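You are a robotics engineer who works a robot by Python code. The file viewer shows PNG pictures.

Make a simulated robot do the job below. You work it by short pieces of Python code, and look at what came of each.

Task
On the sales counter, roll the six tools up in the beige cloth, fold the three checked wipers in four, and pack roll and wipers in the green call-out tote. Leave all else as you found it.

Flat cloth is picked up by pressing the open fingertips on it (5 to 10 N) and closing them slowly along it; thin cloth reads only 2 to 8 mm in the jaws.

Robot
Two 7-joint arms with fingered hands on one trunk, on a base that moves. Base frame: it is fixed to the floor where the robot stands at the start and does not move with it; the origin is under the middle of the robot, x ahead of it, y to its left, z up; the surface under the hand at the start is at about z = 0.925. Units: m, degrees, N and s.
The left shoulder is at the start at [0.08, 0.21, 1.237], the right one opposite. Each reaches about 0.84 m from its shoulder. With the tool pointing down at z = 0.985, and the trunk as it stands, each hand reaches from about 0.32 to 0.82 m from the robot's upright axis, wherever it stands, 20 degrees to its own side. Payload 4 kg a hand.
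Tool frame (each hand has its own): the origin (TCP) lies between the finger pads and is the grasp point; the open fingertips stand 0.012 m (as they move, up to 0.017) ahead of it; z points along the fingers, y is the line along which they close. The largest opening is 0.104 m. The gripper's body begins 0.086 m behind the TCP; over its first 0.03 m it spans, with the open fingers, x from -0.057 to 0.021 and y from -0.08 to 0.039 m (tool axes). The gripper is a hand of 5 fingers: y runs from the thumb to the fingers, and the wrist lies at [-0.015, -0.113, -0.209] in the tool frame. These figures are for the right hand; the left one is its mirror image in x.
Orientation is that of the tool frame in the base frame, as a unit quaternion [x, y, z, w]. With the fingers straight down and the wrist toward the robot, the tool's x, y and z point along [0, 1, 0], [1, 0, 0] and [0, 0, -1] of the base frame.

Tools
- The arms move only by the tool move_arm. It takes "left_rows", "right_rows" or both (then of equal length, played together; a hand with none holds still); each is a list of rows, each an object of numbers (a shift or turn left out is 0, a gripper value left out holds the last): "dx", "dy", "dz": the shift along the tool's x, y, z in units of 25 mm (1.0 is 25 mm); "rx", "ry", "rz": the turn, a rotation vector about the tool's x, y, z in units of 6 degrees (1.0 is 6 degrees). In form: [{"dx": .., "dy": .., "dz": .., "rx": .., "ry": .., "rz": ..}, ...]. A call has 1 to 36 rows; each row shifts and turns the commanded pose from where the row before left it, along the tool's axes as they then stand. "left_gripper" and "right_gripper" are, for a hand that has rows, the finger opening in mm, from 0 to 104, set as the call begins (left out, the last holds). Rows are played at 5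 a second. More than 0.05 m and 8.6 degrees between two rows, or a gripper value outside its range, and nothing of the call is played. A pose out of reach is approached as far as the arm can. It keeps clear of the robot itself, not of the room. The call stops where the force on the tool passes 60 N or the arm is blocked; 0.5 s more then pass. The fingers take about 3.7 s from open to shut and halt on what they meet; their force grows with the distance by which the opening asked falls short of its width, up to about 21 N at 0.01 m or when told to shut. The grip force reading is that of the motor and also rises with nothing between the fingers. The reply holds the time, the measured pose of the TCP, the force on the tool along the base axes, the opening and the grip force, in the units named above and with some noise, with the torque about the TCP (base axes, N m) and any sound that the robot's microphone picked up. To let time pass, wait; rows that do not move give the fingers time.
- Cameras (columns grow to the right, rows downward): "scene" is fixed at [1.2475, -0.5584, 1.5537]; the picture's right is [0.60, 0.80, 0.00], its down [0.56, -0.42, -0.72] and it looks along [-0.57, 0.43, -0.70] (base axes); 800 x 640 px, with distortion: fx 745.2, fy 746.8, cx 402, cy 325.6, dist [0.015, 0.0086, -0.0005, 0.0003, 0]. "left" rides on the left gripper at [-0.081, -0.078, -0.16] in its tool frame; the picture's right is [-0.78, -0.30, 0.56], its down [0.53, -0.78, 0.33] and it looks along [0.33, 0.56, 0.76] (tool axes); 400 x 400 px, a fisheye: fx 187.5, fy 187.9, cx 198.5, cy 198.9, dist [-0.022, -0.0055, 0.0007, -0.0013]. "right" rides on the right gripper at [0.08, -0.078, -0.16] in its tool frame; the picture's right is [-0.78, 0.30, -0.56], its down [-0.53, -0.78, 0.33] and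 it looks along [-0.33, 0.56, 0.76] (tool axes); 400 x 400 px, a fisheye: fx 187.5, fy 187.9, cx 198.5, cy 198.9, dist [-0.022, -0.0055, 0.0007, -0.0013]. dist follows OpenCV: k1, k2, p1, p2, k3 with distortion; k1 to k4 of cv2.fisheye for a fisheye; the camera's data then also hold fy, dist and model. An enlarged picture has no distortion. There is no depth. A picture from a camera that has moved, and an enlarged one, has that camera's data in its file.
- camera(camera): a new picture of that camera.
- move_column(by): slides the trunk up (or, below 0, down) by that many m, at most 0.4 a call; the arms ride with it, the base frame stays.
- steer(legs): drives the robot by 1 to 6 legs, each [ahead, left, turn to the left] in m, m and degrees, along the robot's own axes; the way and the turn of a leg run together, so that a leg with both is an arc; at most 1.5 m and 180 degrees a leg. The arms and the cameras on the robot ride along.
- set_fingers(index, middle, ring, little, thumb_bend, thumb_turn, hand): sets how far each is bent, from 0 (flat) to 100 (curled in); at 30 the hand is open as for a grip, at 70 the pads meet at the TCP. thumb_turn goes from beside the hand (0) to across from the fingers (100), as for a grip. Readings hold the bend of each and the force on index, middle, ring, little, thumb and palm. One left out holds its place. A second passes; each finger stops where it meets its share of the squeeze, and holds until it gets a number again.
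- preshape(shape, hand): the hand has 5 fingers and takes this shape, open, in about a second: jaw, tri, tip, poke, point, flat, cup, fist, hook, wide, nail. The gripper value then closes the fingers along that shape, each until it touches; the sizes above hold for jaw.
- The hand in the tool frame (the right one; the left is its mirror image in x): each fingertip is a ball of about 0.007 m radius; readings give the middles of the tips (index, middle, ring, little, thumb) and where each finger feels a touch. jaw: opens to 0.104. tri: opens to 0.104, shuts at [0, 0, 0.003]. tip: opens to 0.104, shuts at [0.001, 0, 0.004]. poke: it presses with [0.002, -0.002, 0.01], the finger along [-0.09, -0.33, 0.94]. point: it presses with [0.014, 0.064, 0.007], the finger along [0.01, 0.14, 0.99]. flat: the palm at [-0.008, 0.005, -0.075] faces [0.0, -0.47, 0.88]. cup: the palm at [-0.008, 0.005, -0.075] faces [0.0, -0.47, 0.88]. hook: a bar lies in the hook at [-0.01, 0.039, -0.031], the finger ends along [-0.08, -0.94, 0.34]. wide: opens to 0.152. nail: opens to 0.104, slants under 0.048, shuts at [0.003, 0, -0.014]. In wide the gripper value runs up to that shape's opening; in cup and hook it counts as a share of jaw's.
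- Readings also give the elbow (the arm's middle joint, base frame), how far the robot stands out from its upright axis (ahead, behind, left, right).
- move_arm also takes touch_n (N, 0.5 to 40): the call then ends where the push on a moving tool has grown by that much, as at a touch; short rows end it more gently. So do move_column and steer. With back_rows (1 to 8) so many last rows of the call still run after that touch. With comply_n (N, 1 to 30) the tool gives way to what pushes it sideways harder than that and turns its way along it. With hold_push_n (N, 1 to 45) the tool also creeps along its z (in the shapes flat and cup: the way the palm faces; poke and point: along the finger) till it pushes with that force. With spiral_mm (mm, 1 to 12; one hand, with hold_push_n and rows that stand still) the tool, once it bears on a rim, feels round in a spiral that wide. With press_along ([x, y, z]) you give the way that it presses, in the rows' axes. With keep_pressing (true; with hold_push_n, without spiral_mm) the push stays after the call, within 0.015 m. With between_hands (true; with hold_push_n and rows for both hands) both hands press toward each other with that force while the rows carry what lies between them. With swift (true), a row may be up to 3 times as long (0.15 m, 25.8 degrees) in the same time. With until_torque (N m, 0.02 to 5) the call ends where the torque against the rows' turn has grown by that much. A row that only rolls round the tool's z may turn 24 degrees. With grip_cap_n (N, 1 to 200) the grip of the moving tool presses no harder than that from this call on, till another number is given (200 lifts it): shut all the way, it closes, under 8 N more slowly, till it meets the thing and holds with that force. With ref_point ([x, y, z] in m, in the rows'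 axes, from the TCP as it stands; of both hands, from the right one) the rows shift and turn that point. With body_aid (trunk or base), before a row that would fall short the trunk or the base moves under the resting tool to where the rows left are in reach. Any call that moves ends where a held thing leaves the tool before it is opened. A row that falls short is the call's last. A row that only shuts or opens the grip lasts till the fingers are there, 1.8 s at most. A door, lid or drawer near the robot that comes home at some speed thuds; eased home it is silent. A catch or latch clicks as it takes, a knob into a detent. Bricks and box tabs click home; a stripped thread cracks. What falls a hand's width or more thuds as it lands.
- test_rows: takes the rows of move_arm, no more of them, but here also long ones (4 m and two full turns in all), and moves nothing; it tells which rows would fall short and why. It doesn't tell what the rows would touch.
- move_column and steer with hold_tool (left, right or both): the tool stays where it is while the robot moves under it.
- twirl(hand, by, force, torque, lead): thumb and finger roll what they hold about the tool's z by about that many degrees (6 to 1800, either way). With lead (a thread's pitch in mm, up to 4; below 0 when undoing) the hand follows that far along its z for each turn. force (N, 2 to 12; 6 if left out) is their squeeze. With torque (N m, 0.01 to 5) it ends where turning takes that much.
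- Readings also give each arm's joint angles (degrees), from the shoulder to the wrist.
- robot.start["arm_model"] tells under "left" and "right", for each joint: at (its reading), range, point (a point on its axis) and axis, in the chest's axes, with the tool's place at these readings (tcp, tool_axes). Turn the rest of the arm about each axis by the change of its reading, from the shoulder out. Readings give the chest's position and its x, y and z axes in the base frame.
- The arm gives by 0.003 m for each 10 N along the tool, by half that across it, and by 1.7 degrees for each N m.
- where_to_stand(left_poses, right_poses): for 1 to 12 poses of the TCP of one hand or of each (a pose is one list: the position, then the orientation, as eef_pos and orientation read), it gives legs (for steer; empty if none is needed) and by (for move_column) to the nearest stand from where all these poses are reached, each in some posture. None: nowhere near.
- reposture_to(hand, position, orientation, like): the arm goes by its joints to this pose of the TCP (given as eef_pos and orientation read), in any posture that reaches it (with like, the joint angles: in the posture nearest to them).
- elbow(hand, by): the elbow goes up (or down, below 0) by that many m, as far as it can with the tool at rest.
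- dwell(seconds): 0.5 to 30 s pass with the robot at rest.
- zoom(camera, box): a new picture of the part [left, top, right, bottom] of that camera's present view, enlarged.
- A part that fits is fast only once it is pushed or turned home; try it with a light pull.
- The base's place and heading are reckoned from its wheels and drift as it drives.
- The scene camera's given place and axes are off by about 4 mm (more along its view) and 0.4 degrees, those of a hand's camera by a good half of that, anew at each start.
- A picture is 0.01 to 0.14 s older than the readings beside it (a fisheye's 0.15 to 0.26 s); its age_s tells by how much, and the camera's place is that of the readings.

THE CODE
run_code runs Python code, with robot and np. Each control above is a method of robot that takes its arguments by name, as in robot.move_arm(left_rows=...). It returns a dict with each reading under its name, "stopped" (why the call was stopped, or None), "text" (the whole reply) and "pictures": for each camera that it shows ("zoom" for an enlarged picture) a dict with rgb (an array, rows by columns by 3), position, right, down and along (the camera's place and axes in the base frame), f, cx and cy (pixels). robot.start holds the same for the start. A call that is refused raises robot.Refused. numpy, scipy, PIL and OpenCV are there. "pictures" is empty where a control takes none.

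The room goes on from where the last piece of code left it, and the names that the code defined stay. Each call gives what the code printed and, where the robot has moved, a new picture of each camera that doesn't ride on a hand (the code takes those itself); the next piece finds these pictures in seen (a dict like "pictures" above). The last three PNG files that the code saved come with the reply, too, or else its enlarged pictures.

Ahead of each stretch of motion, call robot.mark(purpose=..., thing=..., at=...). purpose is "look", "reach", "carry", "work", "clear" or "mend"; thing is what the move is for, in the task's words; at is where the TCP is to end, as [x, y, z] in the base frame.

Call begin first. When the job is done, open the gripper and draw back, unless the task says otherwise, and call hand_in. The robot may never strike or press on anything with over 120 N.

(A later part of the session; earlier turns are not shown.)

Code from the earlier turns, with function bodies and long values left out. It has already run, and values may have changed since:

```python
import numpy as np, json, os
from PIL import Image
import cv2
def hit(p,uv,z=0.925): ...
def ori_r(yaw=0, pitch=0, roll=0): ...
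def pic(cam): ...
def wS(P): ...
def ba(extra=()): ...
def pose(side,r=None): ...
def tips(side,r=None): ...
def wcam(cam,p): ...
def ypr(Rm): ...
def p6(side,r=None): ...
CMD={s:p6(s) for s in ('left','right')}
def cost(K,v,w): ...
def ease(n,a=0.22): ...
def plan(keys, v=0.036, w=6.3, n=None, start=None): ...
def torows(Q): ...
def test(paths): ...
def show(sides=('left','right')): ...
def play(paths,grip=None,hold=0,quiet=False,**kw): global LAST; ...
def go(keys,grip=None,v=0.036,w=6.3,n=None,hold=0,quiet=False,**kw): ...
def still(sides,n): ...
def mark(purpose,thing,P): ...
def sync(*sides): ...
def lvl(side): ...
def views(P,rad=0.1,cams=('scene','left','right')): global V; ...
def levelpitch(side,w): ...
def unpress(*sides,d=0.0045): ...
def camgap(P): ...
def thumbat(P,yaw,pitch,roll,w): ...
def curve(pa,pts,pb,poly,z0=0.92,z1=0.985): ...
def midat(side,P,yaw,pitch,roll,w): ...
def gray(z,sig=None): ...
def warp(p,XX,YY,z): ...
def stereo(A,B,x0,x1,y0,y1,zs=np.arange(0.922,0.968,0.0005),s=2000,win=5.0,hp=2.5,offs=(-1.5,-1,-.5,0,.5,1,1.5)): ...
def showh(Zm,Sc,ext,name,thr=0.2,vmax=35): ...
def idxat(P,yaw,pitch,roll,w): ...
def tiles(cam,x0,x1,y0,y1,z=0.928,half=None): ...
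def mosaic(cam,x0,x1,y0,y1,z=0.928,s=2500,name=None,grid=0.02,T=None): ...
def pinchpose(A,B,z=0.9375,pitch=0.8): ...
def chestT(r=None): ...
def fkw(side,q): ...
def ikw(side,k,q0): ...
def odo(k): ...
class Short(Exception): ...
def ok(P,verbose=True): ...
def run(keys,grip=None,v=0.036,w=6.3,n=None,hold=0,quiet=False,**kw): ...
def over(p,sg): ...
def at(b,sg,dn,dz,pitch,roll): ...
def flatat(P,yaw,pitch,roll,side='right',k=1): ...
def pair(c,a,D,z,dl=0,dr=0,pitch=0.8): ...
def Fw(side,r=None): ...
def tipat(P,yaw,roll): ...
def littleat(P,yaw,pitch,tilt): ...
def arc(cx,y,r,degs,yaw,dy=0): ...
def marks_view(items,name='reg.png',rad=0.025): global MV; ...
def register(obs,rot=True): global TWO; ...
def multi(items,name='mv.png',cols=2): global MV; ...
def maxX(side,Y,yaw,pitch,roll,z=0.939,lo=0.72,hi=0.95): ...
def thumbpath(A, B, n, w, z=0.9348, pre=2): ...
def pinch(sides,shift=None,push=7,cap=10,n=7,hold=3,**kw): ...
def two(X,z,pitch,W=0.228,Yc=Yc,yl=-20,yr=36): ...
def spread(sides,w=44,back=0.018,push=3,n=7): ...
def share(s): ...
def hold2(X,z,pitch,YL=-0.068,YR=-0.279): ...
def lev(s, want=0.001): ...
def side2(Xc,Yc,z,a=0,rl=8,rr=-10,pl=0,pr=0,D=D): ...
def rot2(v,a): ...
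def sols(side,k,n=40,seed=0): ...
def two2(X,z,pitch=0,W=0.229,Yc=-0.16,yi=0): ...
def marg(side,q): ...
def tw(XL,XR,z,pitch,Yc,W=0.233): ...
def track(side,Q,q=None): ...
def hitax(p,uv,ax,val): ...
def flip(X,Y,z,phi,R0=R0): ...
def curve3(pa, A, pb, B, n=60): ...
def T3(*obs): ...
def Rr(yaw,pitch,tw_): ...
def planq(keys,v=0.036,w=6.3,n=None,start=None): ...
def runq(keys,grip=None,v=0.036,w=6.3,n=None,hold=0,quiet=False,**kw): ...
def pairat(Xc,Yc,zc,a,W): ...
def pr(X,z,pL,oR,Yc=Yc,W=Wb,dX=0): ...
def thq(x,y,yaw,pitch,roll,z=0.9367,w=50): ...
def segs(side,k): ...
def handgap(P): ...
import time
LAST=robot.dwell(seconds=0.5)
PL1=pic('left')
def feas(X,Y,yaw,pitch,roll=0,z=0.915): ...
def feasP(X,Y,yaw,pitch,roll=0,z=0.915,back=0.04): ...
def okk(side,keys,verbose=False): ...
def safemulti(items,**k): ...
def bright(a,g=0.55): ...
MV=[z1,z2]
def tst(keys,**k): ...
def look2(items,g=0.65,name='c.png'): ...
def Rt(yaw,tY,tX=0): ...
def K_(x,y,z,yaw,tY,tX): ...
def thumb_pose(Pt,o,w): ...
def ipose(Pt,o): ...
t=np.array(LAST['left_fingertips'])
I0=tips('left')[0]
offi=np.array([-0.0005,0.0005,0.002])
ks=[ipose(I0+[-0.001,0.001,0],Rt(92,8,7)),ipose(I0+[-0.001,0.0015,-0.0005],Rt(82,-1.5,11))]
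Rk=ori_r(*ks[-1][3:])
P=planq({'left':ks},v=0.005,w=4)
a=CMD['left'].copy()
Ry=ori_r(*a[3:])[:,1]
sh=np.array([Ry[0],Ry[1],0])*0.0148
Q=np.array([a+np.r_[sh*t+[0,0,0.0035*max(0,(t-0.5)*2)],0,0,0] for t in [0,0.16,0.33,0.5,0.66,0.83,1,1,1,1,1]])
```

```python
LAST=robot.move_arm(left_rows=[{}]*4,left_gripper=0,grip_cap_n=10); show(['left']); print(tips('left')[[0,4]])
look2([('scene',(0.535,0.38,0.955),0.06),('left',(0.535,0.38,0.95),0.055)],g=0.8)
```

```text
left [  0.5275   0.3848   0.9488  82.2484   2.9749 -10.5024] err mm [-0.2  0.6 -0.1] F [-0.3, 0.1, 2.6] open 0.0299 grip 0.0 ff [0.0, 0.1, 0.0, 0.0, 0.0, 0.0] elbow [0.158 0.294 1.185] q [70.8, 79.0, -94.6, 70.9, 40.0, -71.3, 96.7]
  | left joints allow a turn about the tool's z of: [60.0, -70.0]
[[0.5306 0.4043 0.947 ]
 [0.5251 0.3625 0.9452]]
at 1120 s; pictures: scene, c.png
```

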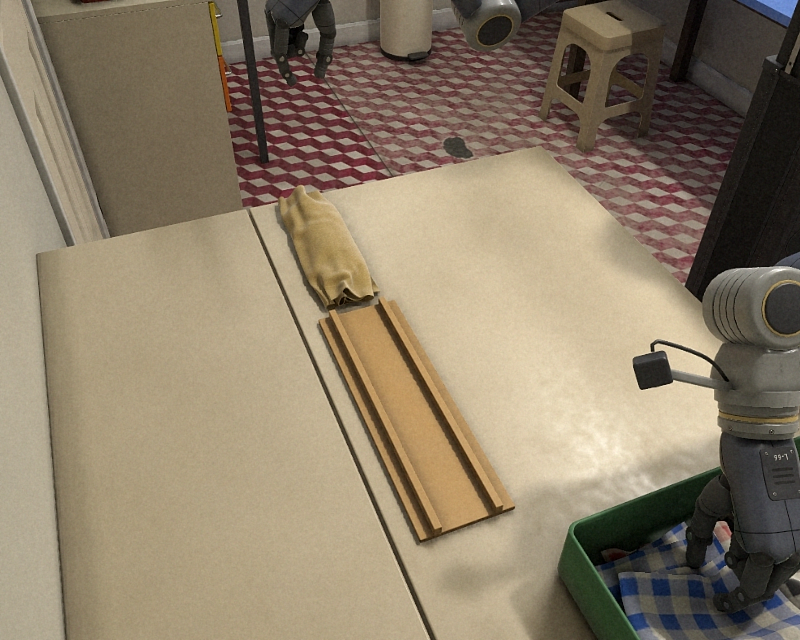

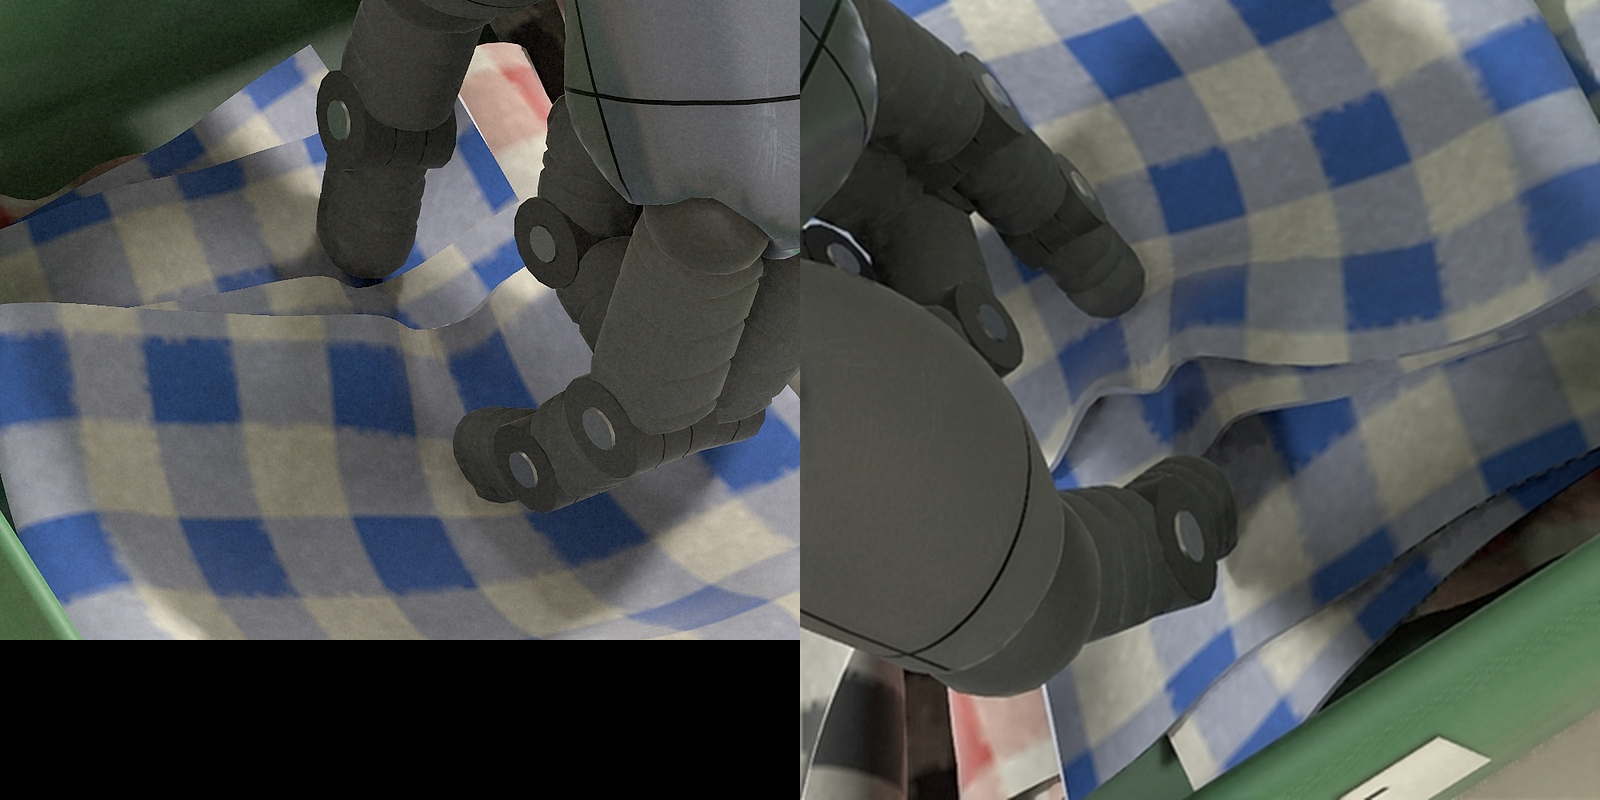

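```python
LAST=robot.move_arm(left_rows=[{}],left_gripper=34,grip_cap_n=10); show(['left']); print(tips('left')[[0,4]],LAST['left_bend'])
```

```text
left [  0.5275   0.3846   0.9489  82.3435   2.9645 -10.4991] err mm [-0.2  0.3  0. ] F [-0.9, 0.2, 2.8] open 0.0363 grip 6.0 ff [0.0, 0.0, 0.0, 0.1, 0.0, 0.1] elbow [0.158 0.294 1.185] q [70.8, 79.0, -94.6, 70.9, 40.0, -71.4, 96.7]
  | left joints allow a turn about the tool's z of: [60.0, -70.0]
[[0.5314 0.4096 0.9467]
 [0.525  0.3603 0.9451]] [55.0, 93.0, 95.0, 96.0, 55.0, 100.0]
at 1121 s; pictures: scene
```

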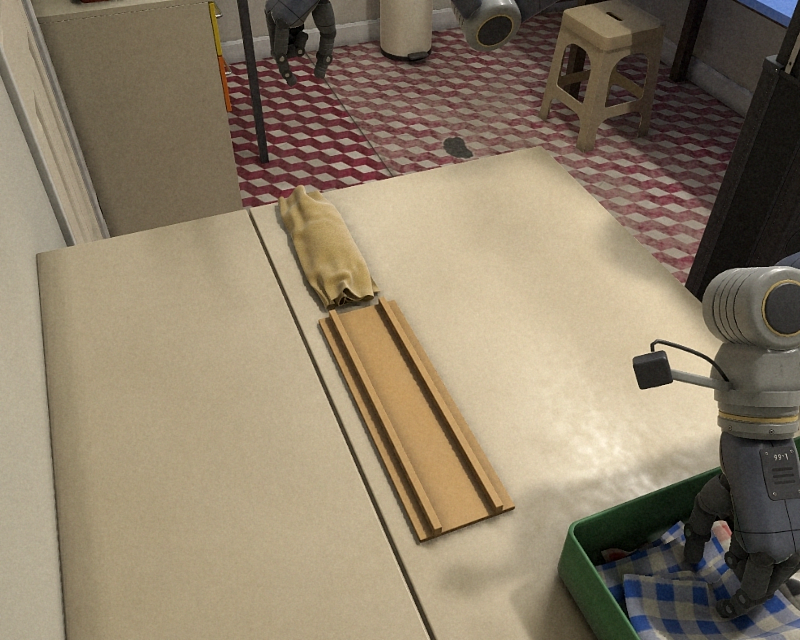

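```python
a=CMD['left'].copy(); Ry=ori_r(*a[3:])[:,1]; sh=-np.array([Ry[0],Ry[1],0])*0.010
Q=np.array([a+np.r_[sh*t,0,0,0] for t in [0,0.14,0.28,0.43,0.57,0.71,0.86,1,1,1,1,1]])
play({'left':Q},grip={'left':0},grip_cap_n=10); print(tips('left')[[0,4]])
look2([('scene',(0.535,0.37,0.955),0.07),('left',(0.535,0.37,0.95),0.06)],g=0.8)
```

```text
left [  0.5261   0.3748   0.9486  82.3435   2.9645 -10.4991] err mm [-0.3  0.4 -0.3] F [0.5, 0.9, 1.0] open 0.0095 grip 10.7 ff [0.0, 0.1, 0.1, 0.1, 0.0, 0.0] elbow [0.158 0.294 1.184] q [70.9, 78.7, -94.6, 72.8, 39.3, -72.8, 98.1]
  | left joints allow a turn about the tool's z of: [60.0, -80.0]
[[0.5295 0.3812 0.9472]
 [0.5268 0.3688 0.9469]]
at 1124 s; pictures: scene, c.png
```

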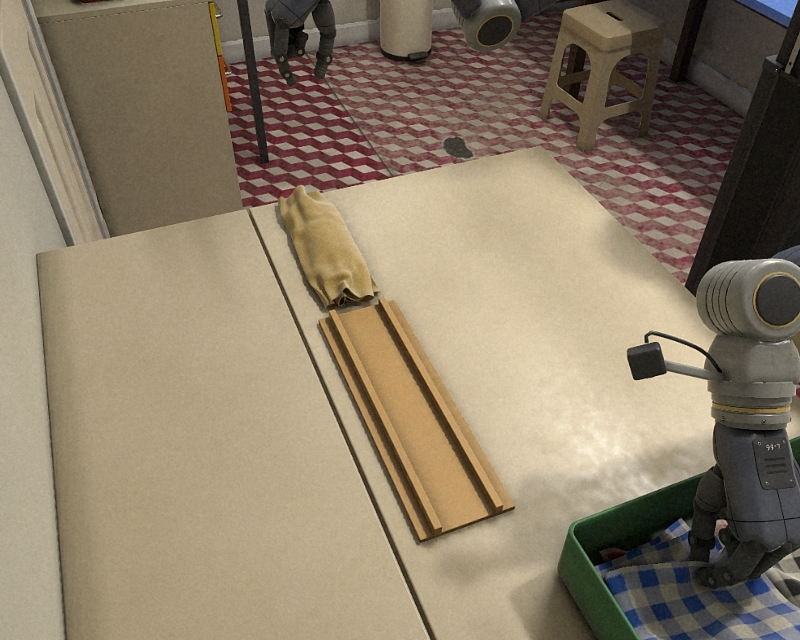

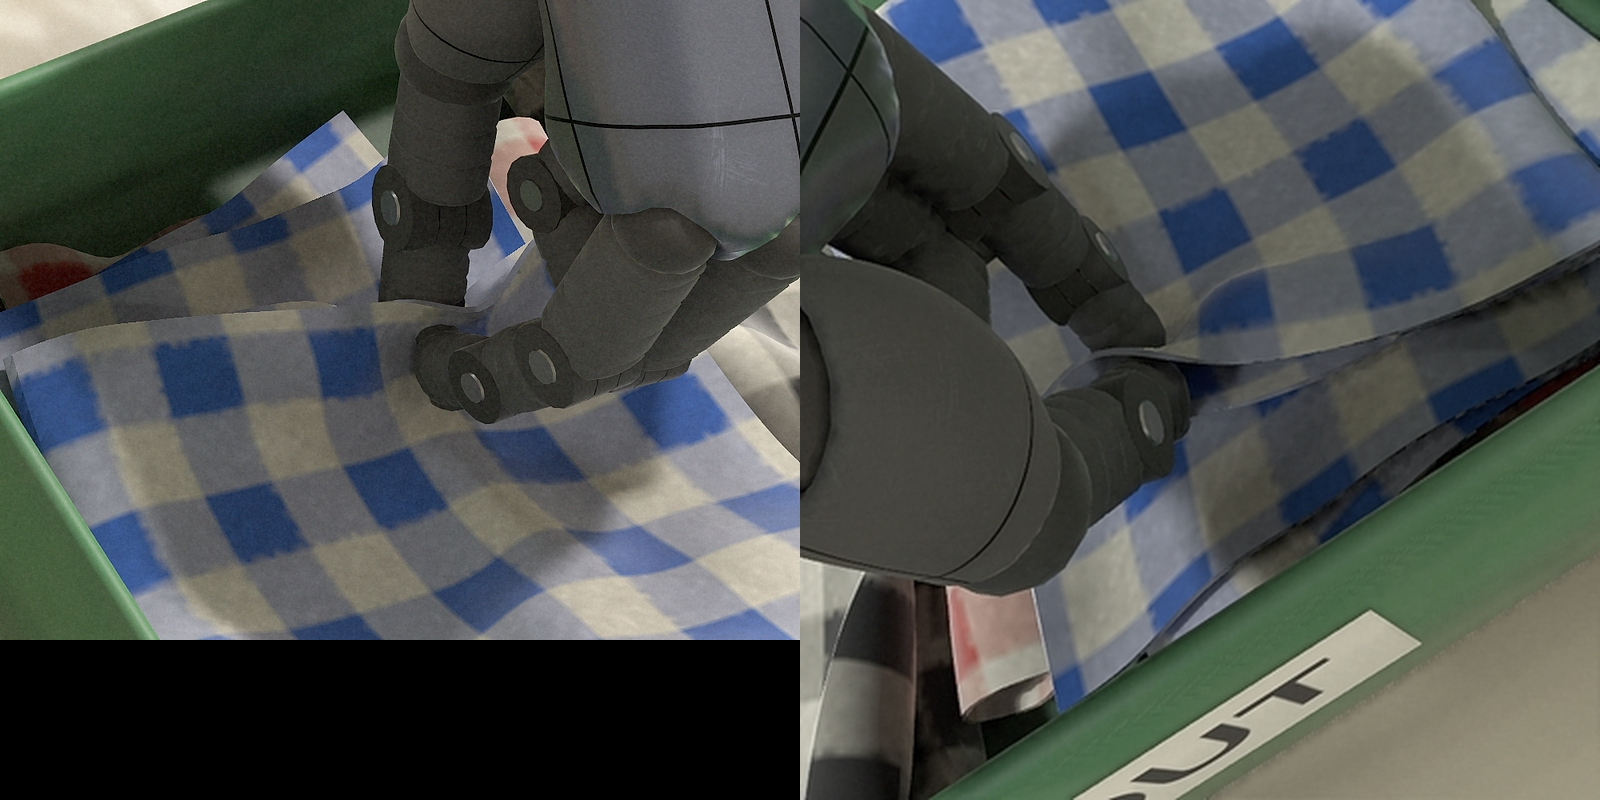

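```python
a=CMD['left'].copy()
runq({'left':[np.r_[a[0]+0.003,a[1]-0.002,a[2]+0.017,Rt(84,6,10)]]},v=0.005,w=3,hold=1); print(tips('left')[[0,4]])
look2([('scene',(0.535,0.37,0.955),0.07),('left',(0.535,0.37,0.95),0.06)],g=0.8)
```

```text
left [  0.5298   0.372    0.965   82.8855  -4.7444 -10.3703] err mm [ 0.4 -0.3 -0.9] F [-0.6, -0.5, -0.9] open 0.0095 grip 9.8 ff [0.1, 0.0, 0.0, 0.0, 0.0, 0.0] elbow [0.163 0.295 1.195] q [70.1, 81.0, -90.3, 68.4, 49.7, -74.0, 91.1]
  | left joints allow a turn about the tool's z of: [130.0, -70.0]
[[0.533  0.3783 0.9627]
 [0.5302 0.3673 0.9642]]
at 1129 s; pictures: scene, c.png
```

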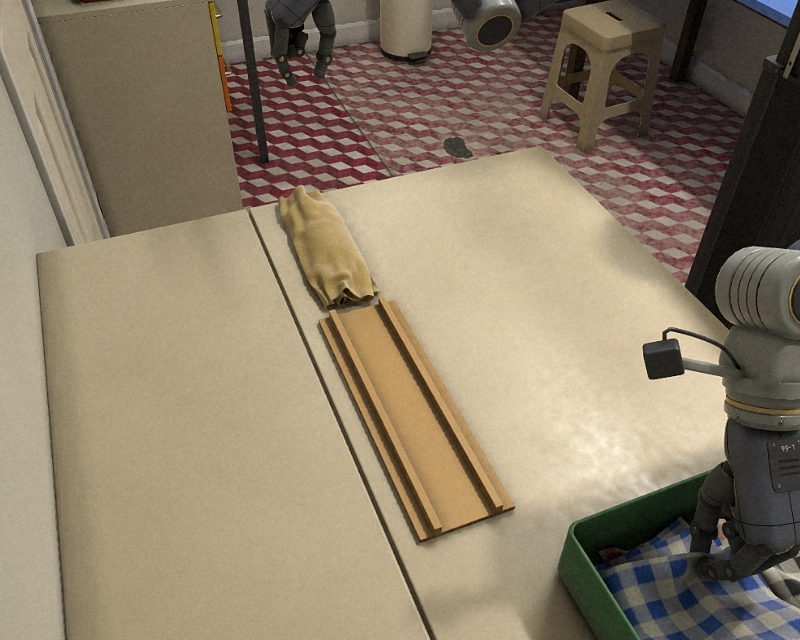

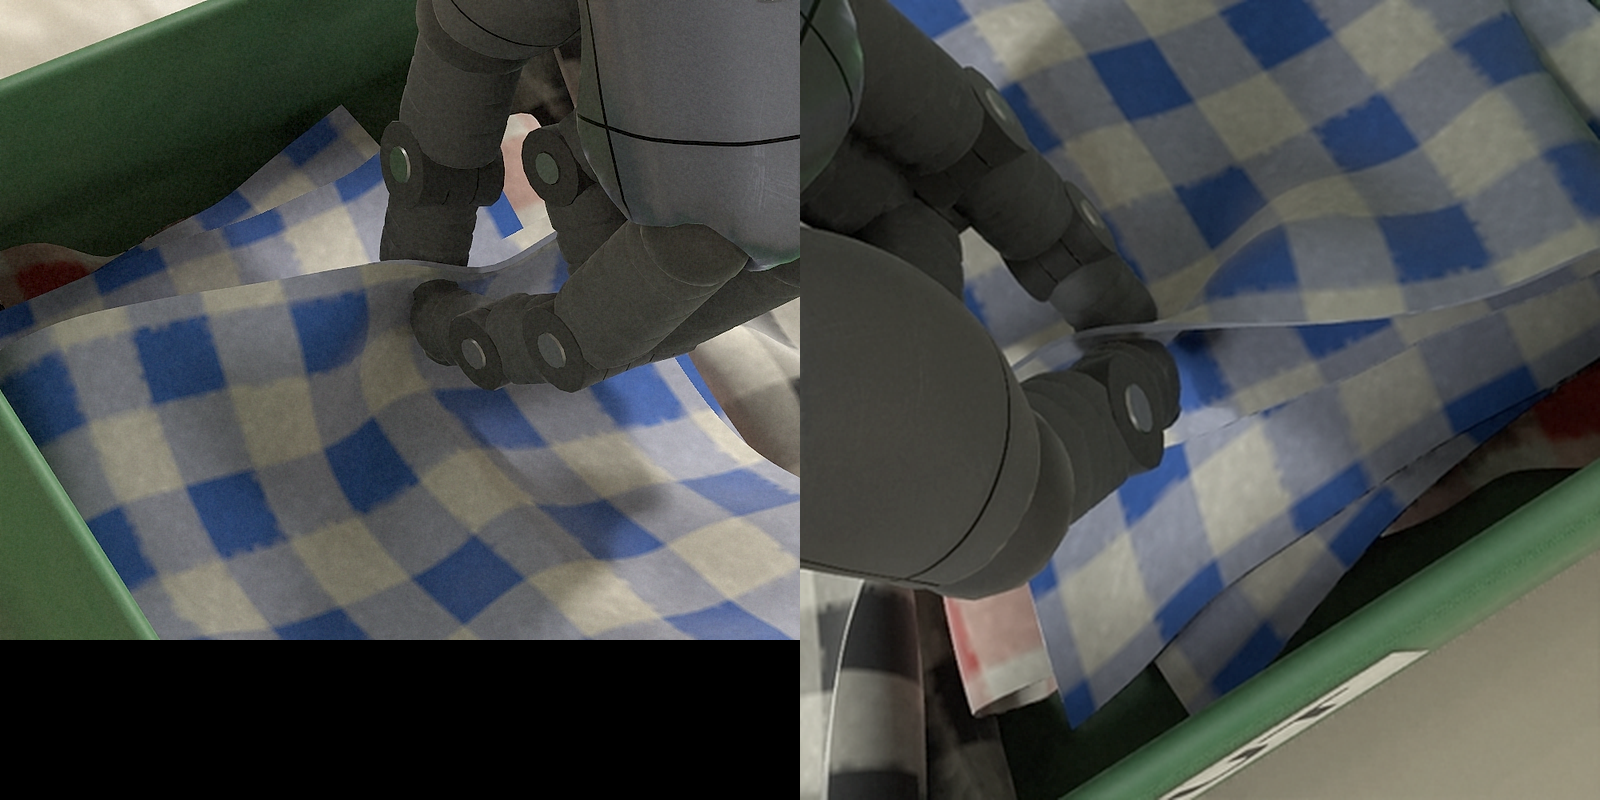

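```python
print('L2 edge',[np.round(hit(MV[1],uv,0.946),3).tolist() for uv in [(380,445),(530,385),(650,322)]])
print('L3 edge',[np.round(hit(MV[1],uv,0.949),3).tolist() for uv in [(273,728),(450,570),(600,475)]])
print('L4',np.round(hit(MV[0],(340,105),0.953),3))
print('L1 edge'); curve3(MV[1],[(400,328),(500,324),(600,315),(700,292)],MV[0],[(400,260),(300,275),(200,290),(100,307),(0,340)])
look2([('scene',(0.53,0.38,0.955),0.11),('left',(0.53,0.38,0.95),0.1)],g=0.8)
```

```text
L2 edge [[0.527, 0.359, 0.946], [0.554, 0.354, 0.946], [0.575, 0.352, 0.946]]
L3 edge [[0.491, 0.33, 0.949], [0.528, 0.336, 0.949], [0.556, 0.336, 0.949]]
L4 [0.516 0.325 0.953]
L1 edge
(400, 328) [([0.544, 0.365, 0.973], [371.0, 264.0])]
(500, 324) [([0.557, 0.359, 0.967], [290.0, 276.0])]
(600, 315) [([0.57, 0.353, 0.962], [211.0, 288.0])]
(700, 292) [([0.584, 0.349, 0.959], [135.0, 301.0])]
at 1129 s; pictures: c.png
```

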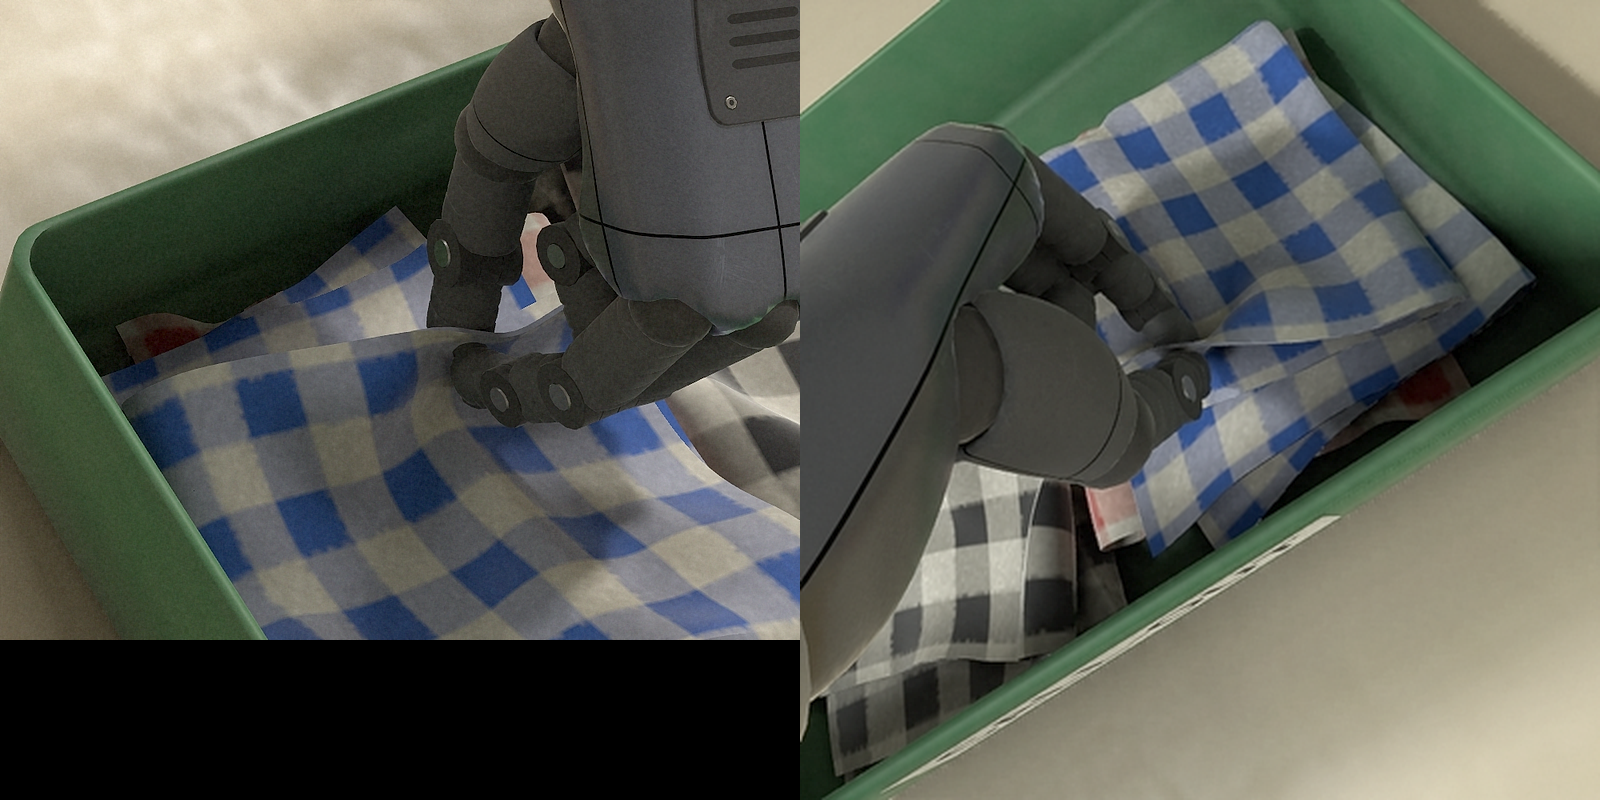

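```python
a=CMD['left'].copy()
runq({'left':[np.r_[a[0]+0.011,a[1]-0.010,a[2]+0.001,Rt(90,14,9)],np.r_[a[0]+0.020,a[1]-0.019,a[2]-0.005,Rt(96,22,8)]]},v=0.005,w=3,hold=1); print(tips('left')[[0,4]])
look2([('scene',(0.54,0.37,0.955),0.09),('left',(0.54,0.37,0.95),0.08)],g=0.8)
```

```text
left [  0.5489   0.3534   0.96    93.2264 -22.4539  -5.9703] err mm [-0.5  0.1 -0.9] F [1.7, 0.4, -0.1] open 0.0095 grip 9.6 ff [0.0, 0.1, 0.0, 0.1, 0.0, 0.1] elbow [0.214 0.274 1.192] q [59.4, 81.0, -81.4, 46.7, 63.8, -82.6, 83.8]
  | left joints allow a turn about the tool's z of: [110.0, -30.0]
[[0.5509 0.3591 0.9556]
 [0.5501 0.3488 0.9606]]
at 1132 s; pictures: scene, c.png
```

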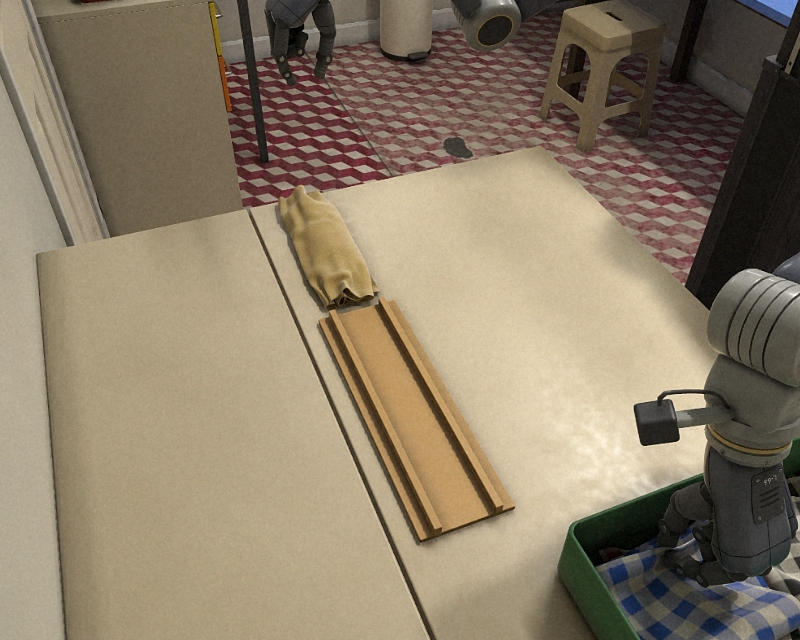

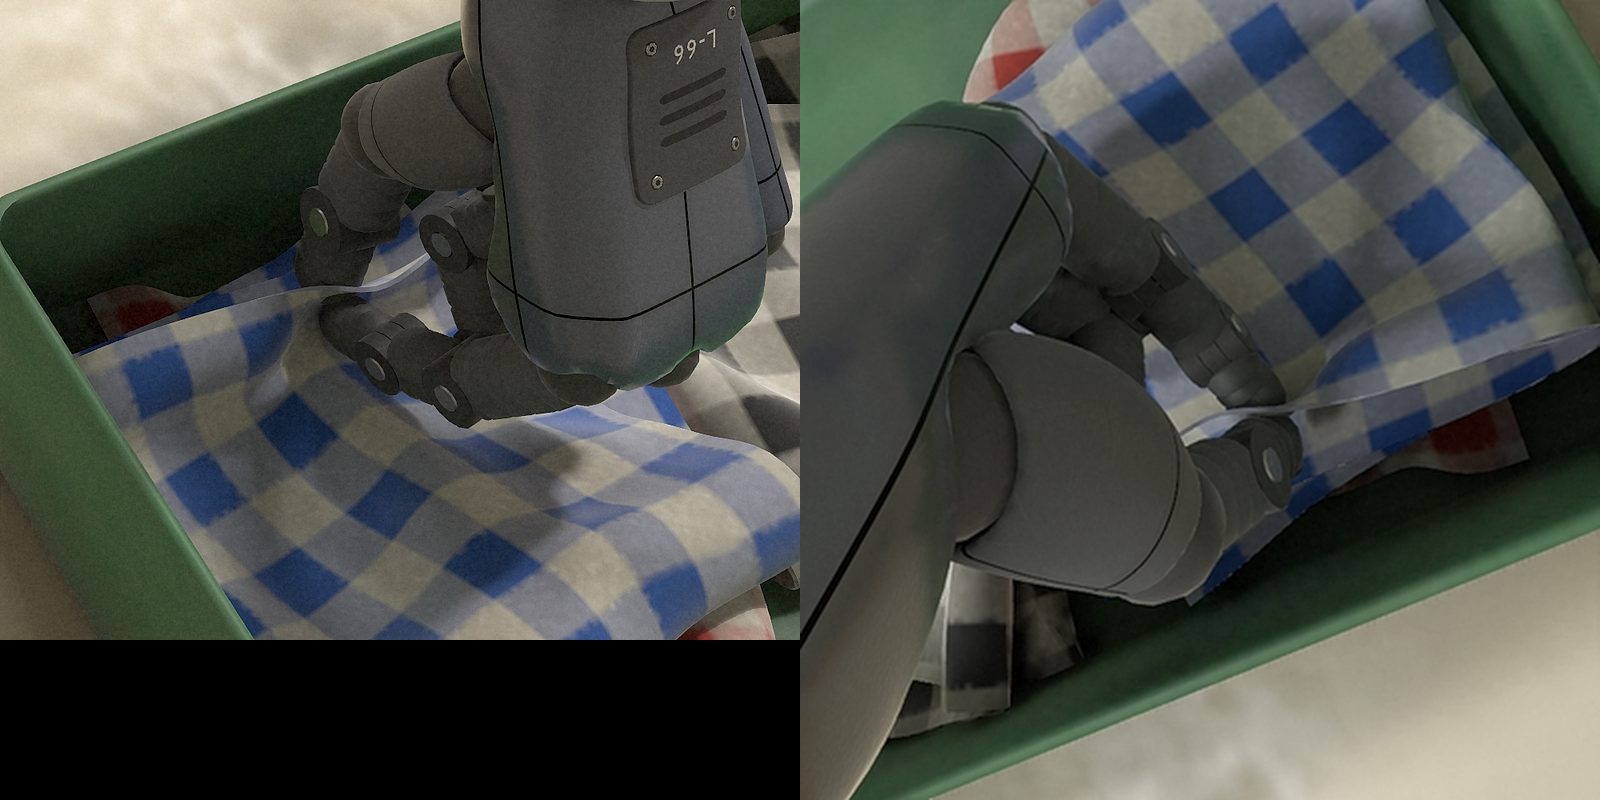

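```python
l0=CMD['left'].copy()
P1=planq({'left':[l0+[0,0.0,0.007,0,0,0]]},n=5)
P2=planq({'left':[np.r_[l0[0],l0[1]+0.002,0.995,Rt(94,18,7)],np.r_[0.535,0.365,1.045,Rt(88,8,3)],(0.50,0.385,1.10,75,0,0)]},start={'left':P1['left'][-1]},v=0.022)
P={'left':np.vstack([P1['left'],P2['left'][1:]])}; print(len(P['left']),ok(P))
if ok(P):
    mark('clear','blue checked wiper',P['left'][-1])
    play(P,grip={'left':24}); time.sleep(2.5)
    look2([('scene',(0.55,0.38,0.96),0.09),('left',(0.55,0.39,0.955),0.09),('left',(0.47,0.42,0.95),0.19)],g=0.8)
```

```text
15 True
left [ 0.5005  0.385   1.0991 75.0113  0.1565  0.0423] err mm [ 0.5 -0.  -0.9] F [-1.8, 0.2, 0.5] open 0.0253 grip 0.2 ff [0.0, 0.0, 0.0, 0.0, 0.1, 0.1] elbow [0.155 0.298 1.272] q [71.7, 96.6, -84.3, 71.2, 58.6, -87.1, 73.8]
  | left joints allow a turn about the tool's z of: [120.0, -70.0]
at 1136 s; pictures: scene, c.png
```

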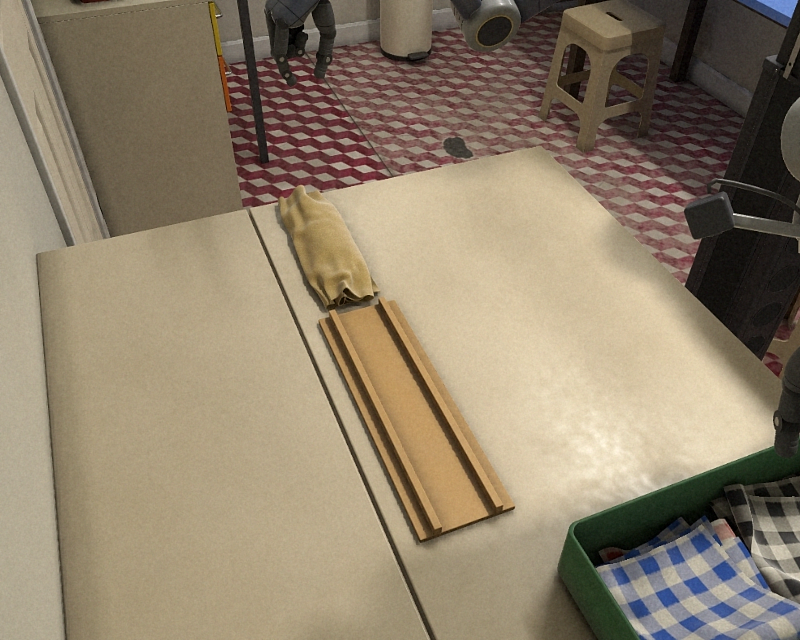

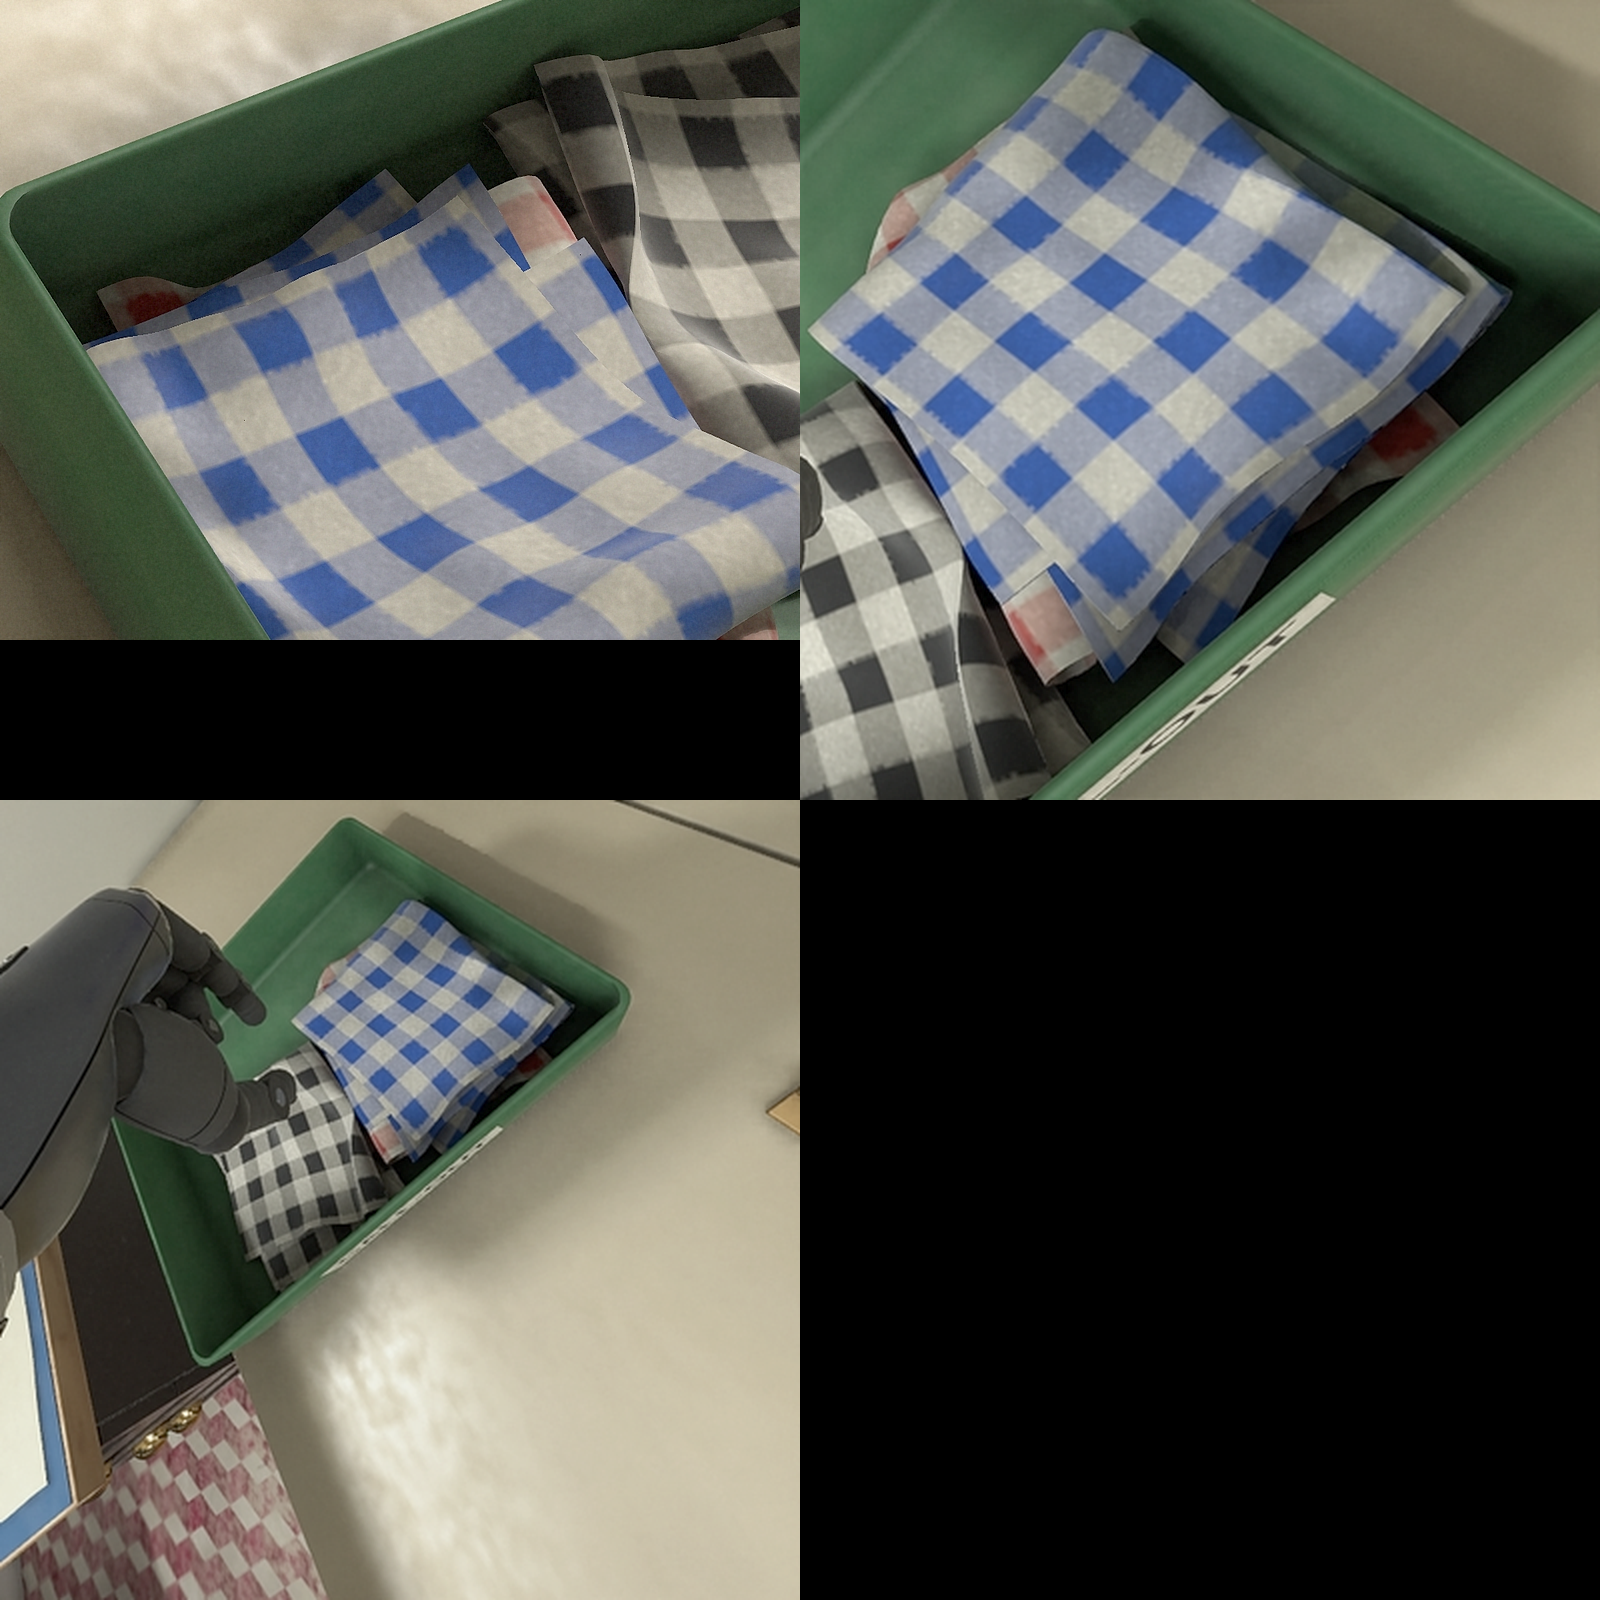

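```python
print('L1',T3((467,197),(1120,630)),'L2',T3((583,238),(1003,603)),'L3',T3((470,165),(1113,682)),'L4',np.round(hit(MV[0],(385,170),0.95),3))
print('spine',[np.round(hit(MV[1],uv,0.96),3).tolist() for uv in [(8,330),(100,245),(200,125),(295,32)]],'red',np.round(hit(MV[1],(95,200),0.945),3))
print('black spine',[np.round(hit(MV[2],uv,0.945),3).tolist() for uv in [(303,243),(262,275)]])
print('tote',[np.round(hit(MV[2],uv,0.993),3).tolist() for uv in [(350,17),(632,200),(200,567)]])
PL2=pic('left'); Image.fromarray(np.hstack([cv2.resize(PL1['rgb'],(800,800),interpolation=cv2.INTER_CUBIC),cv2.resize(PL2['rgb'],(800,800),interpolation=cv2.INTER_CUBIC)])).save('p.png')
```

```text
L1 (array([0.4988, 0.3392, 0.9516]), array([0.9, 0.9])) L2 (array([0.4802, 0.3616, 0.9557]), array([1.9, 1.9])) L3 (array([0.4889, 0.331 , 0.9486]), array([2.2, 2.2])) L4 [0.514 0.324 0.95 ]
spine [[0.484, 0.465, 0.96], [0.526, 0.463, 0.96], [0.575, 0.468, 0.96], [0.615, 0.467, 0.96]] red [0.534 0.485 0.945]
black spine [[0.477, 0.451, 0.945], [0.43, 0.457, 0.945]]
tote [[0.637, 0.54, 0.993], [0.633, 0.318, 0.993], [0.309, 0.318, 0.993]]
at 1136 s; pictures: p.png
```

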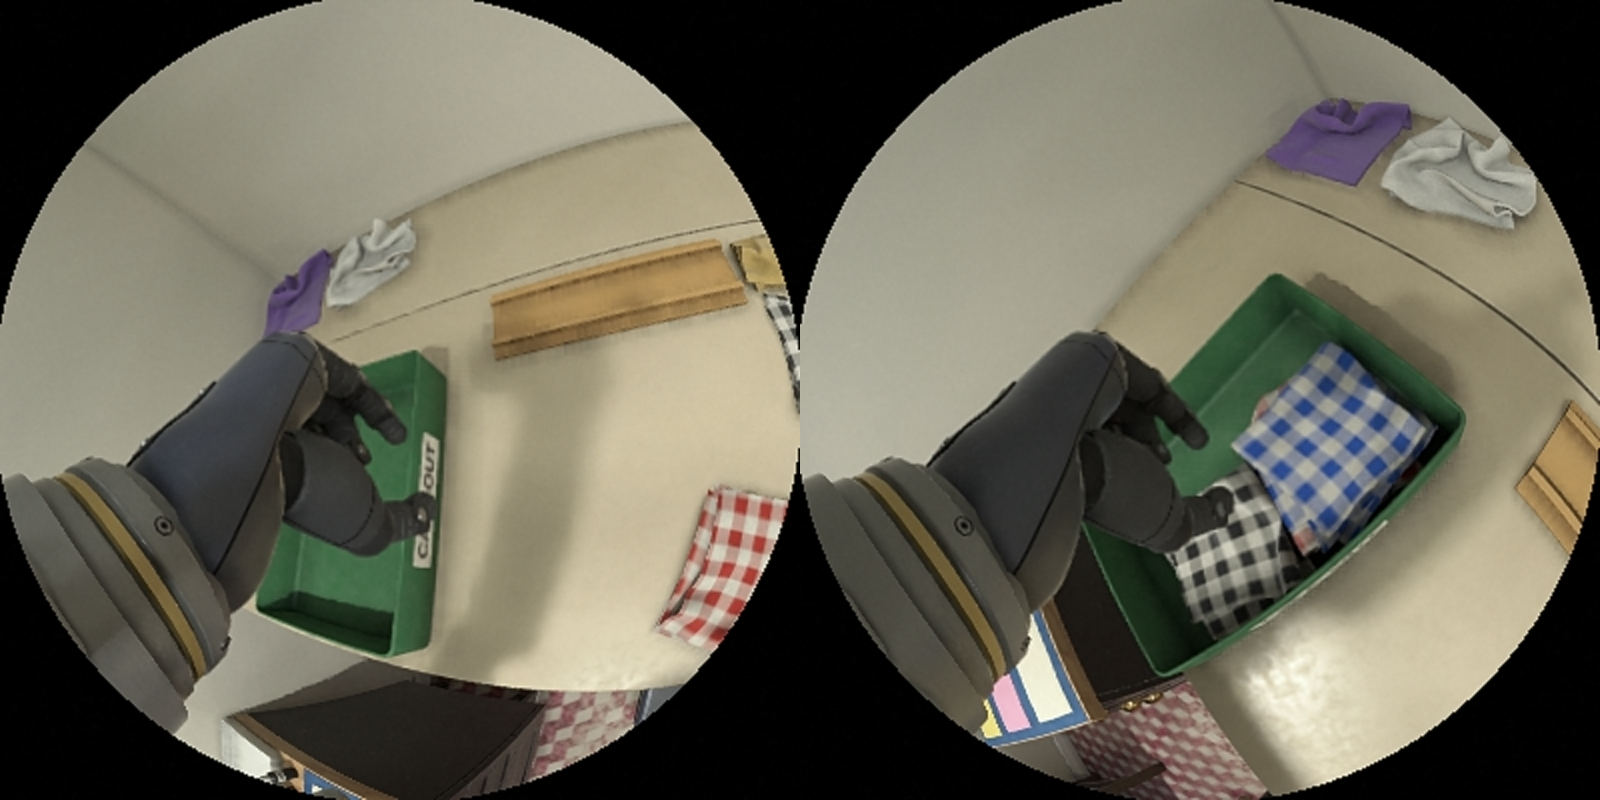

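```python
o=(84,-10,0)
P=planq({'left':[np.r_[0.488,0.384,1.02,82,-7,0],np.r_[0.4845,0.383,0.975,o]]},v=0.016); print(len(P['left']),ok(P))
mark('mend','blue checked wiper',(0.49,0.358,0.958))
play(P,grip={'left':3},quiet=True); print(tips('left')[[0,4]],LAST['left_opening'])
err=p6('left')[:3]-CMD['left'][:3]
ks=[np.r_[np.array(x)-err,o] for x in [(0.4845,0.383,0.958),(0.487,0.372,0.957),(0.491,0.357,0.957)]]
P=planq({'left':ks},v=0.006); assert ok(P)
play(P,touch_n=6); print(tips('left')[[0,4]])
look2([('scene',(0.51,0.36,0.955),0.06),('left',(0.50,0.36,0.95),0.06)],g=0.8)
```

```text
11 True
[[0.4858 0.3908 0.9695]
 [0.4838 0.3739 0.9732]] 0.0022
left [ 0.4911  0.3566  0.9572 83.9304 -9.5129  0.1069] err mm [0.  0.4 0.2] F [1.4, 0.3, -1.6] open 0.0022 grip 0.0 ff [0.1, 0.0, 0.0, 0.1, 0.0, 0.0] elbow [0.165 0.295 1.203] q [69.6, 82.4, -91.2, 68.2, 55.9, -83.2, 85.5]
  | left joints allow a turn about the tool's z of: [130.0, -60.0]
[[0.4924 0.3636 0.9518]
 [0.4904 0.3467 0.9554]]
at 1141 s; pictures: scene, c.png
```

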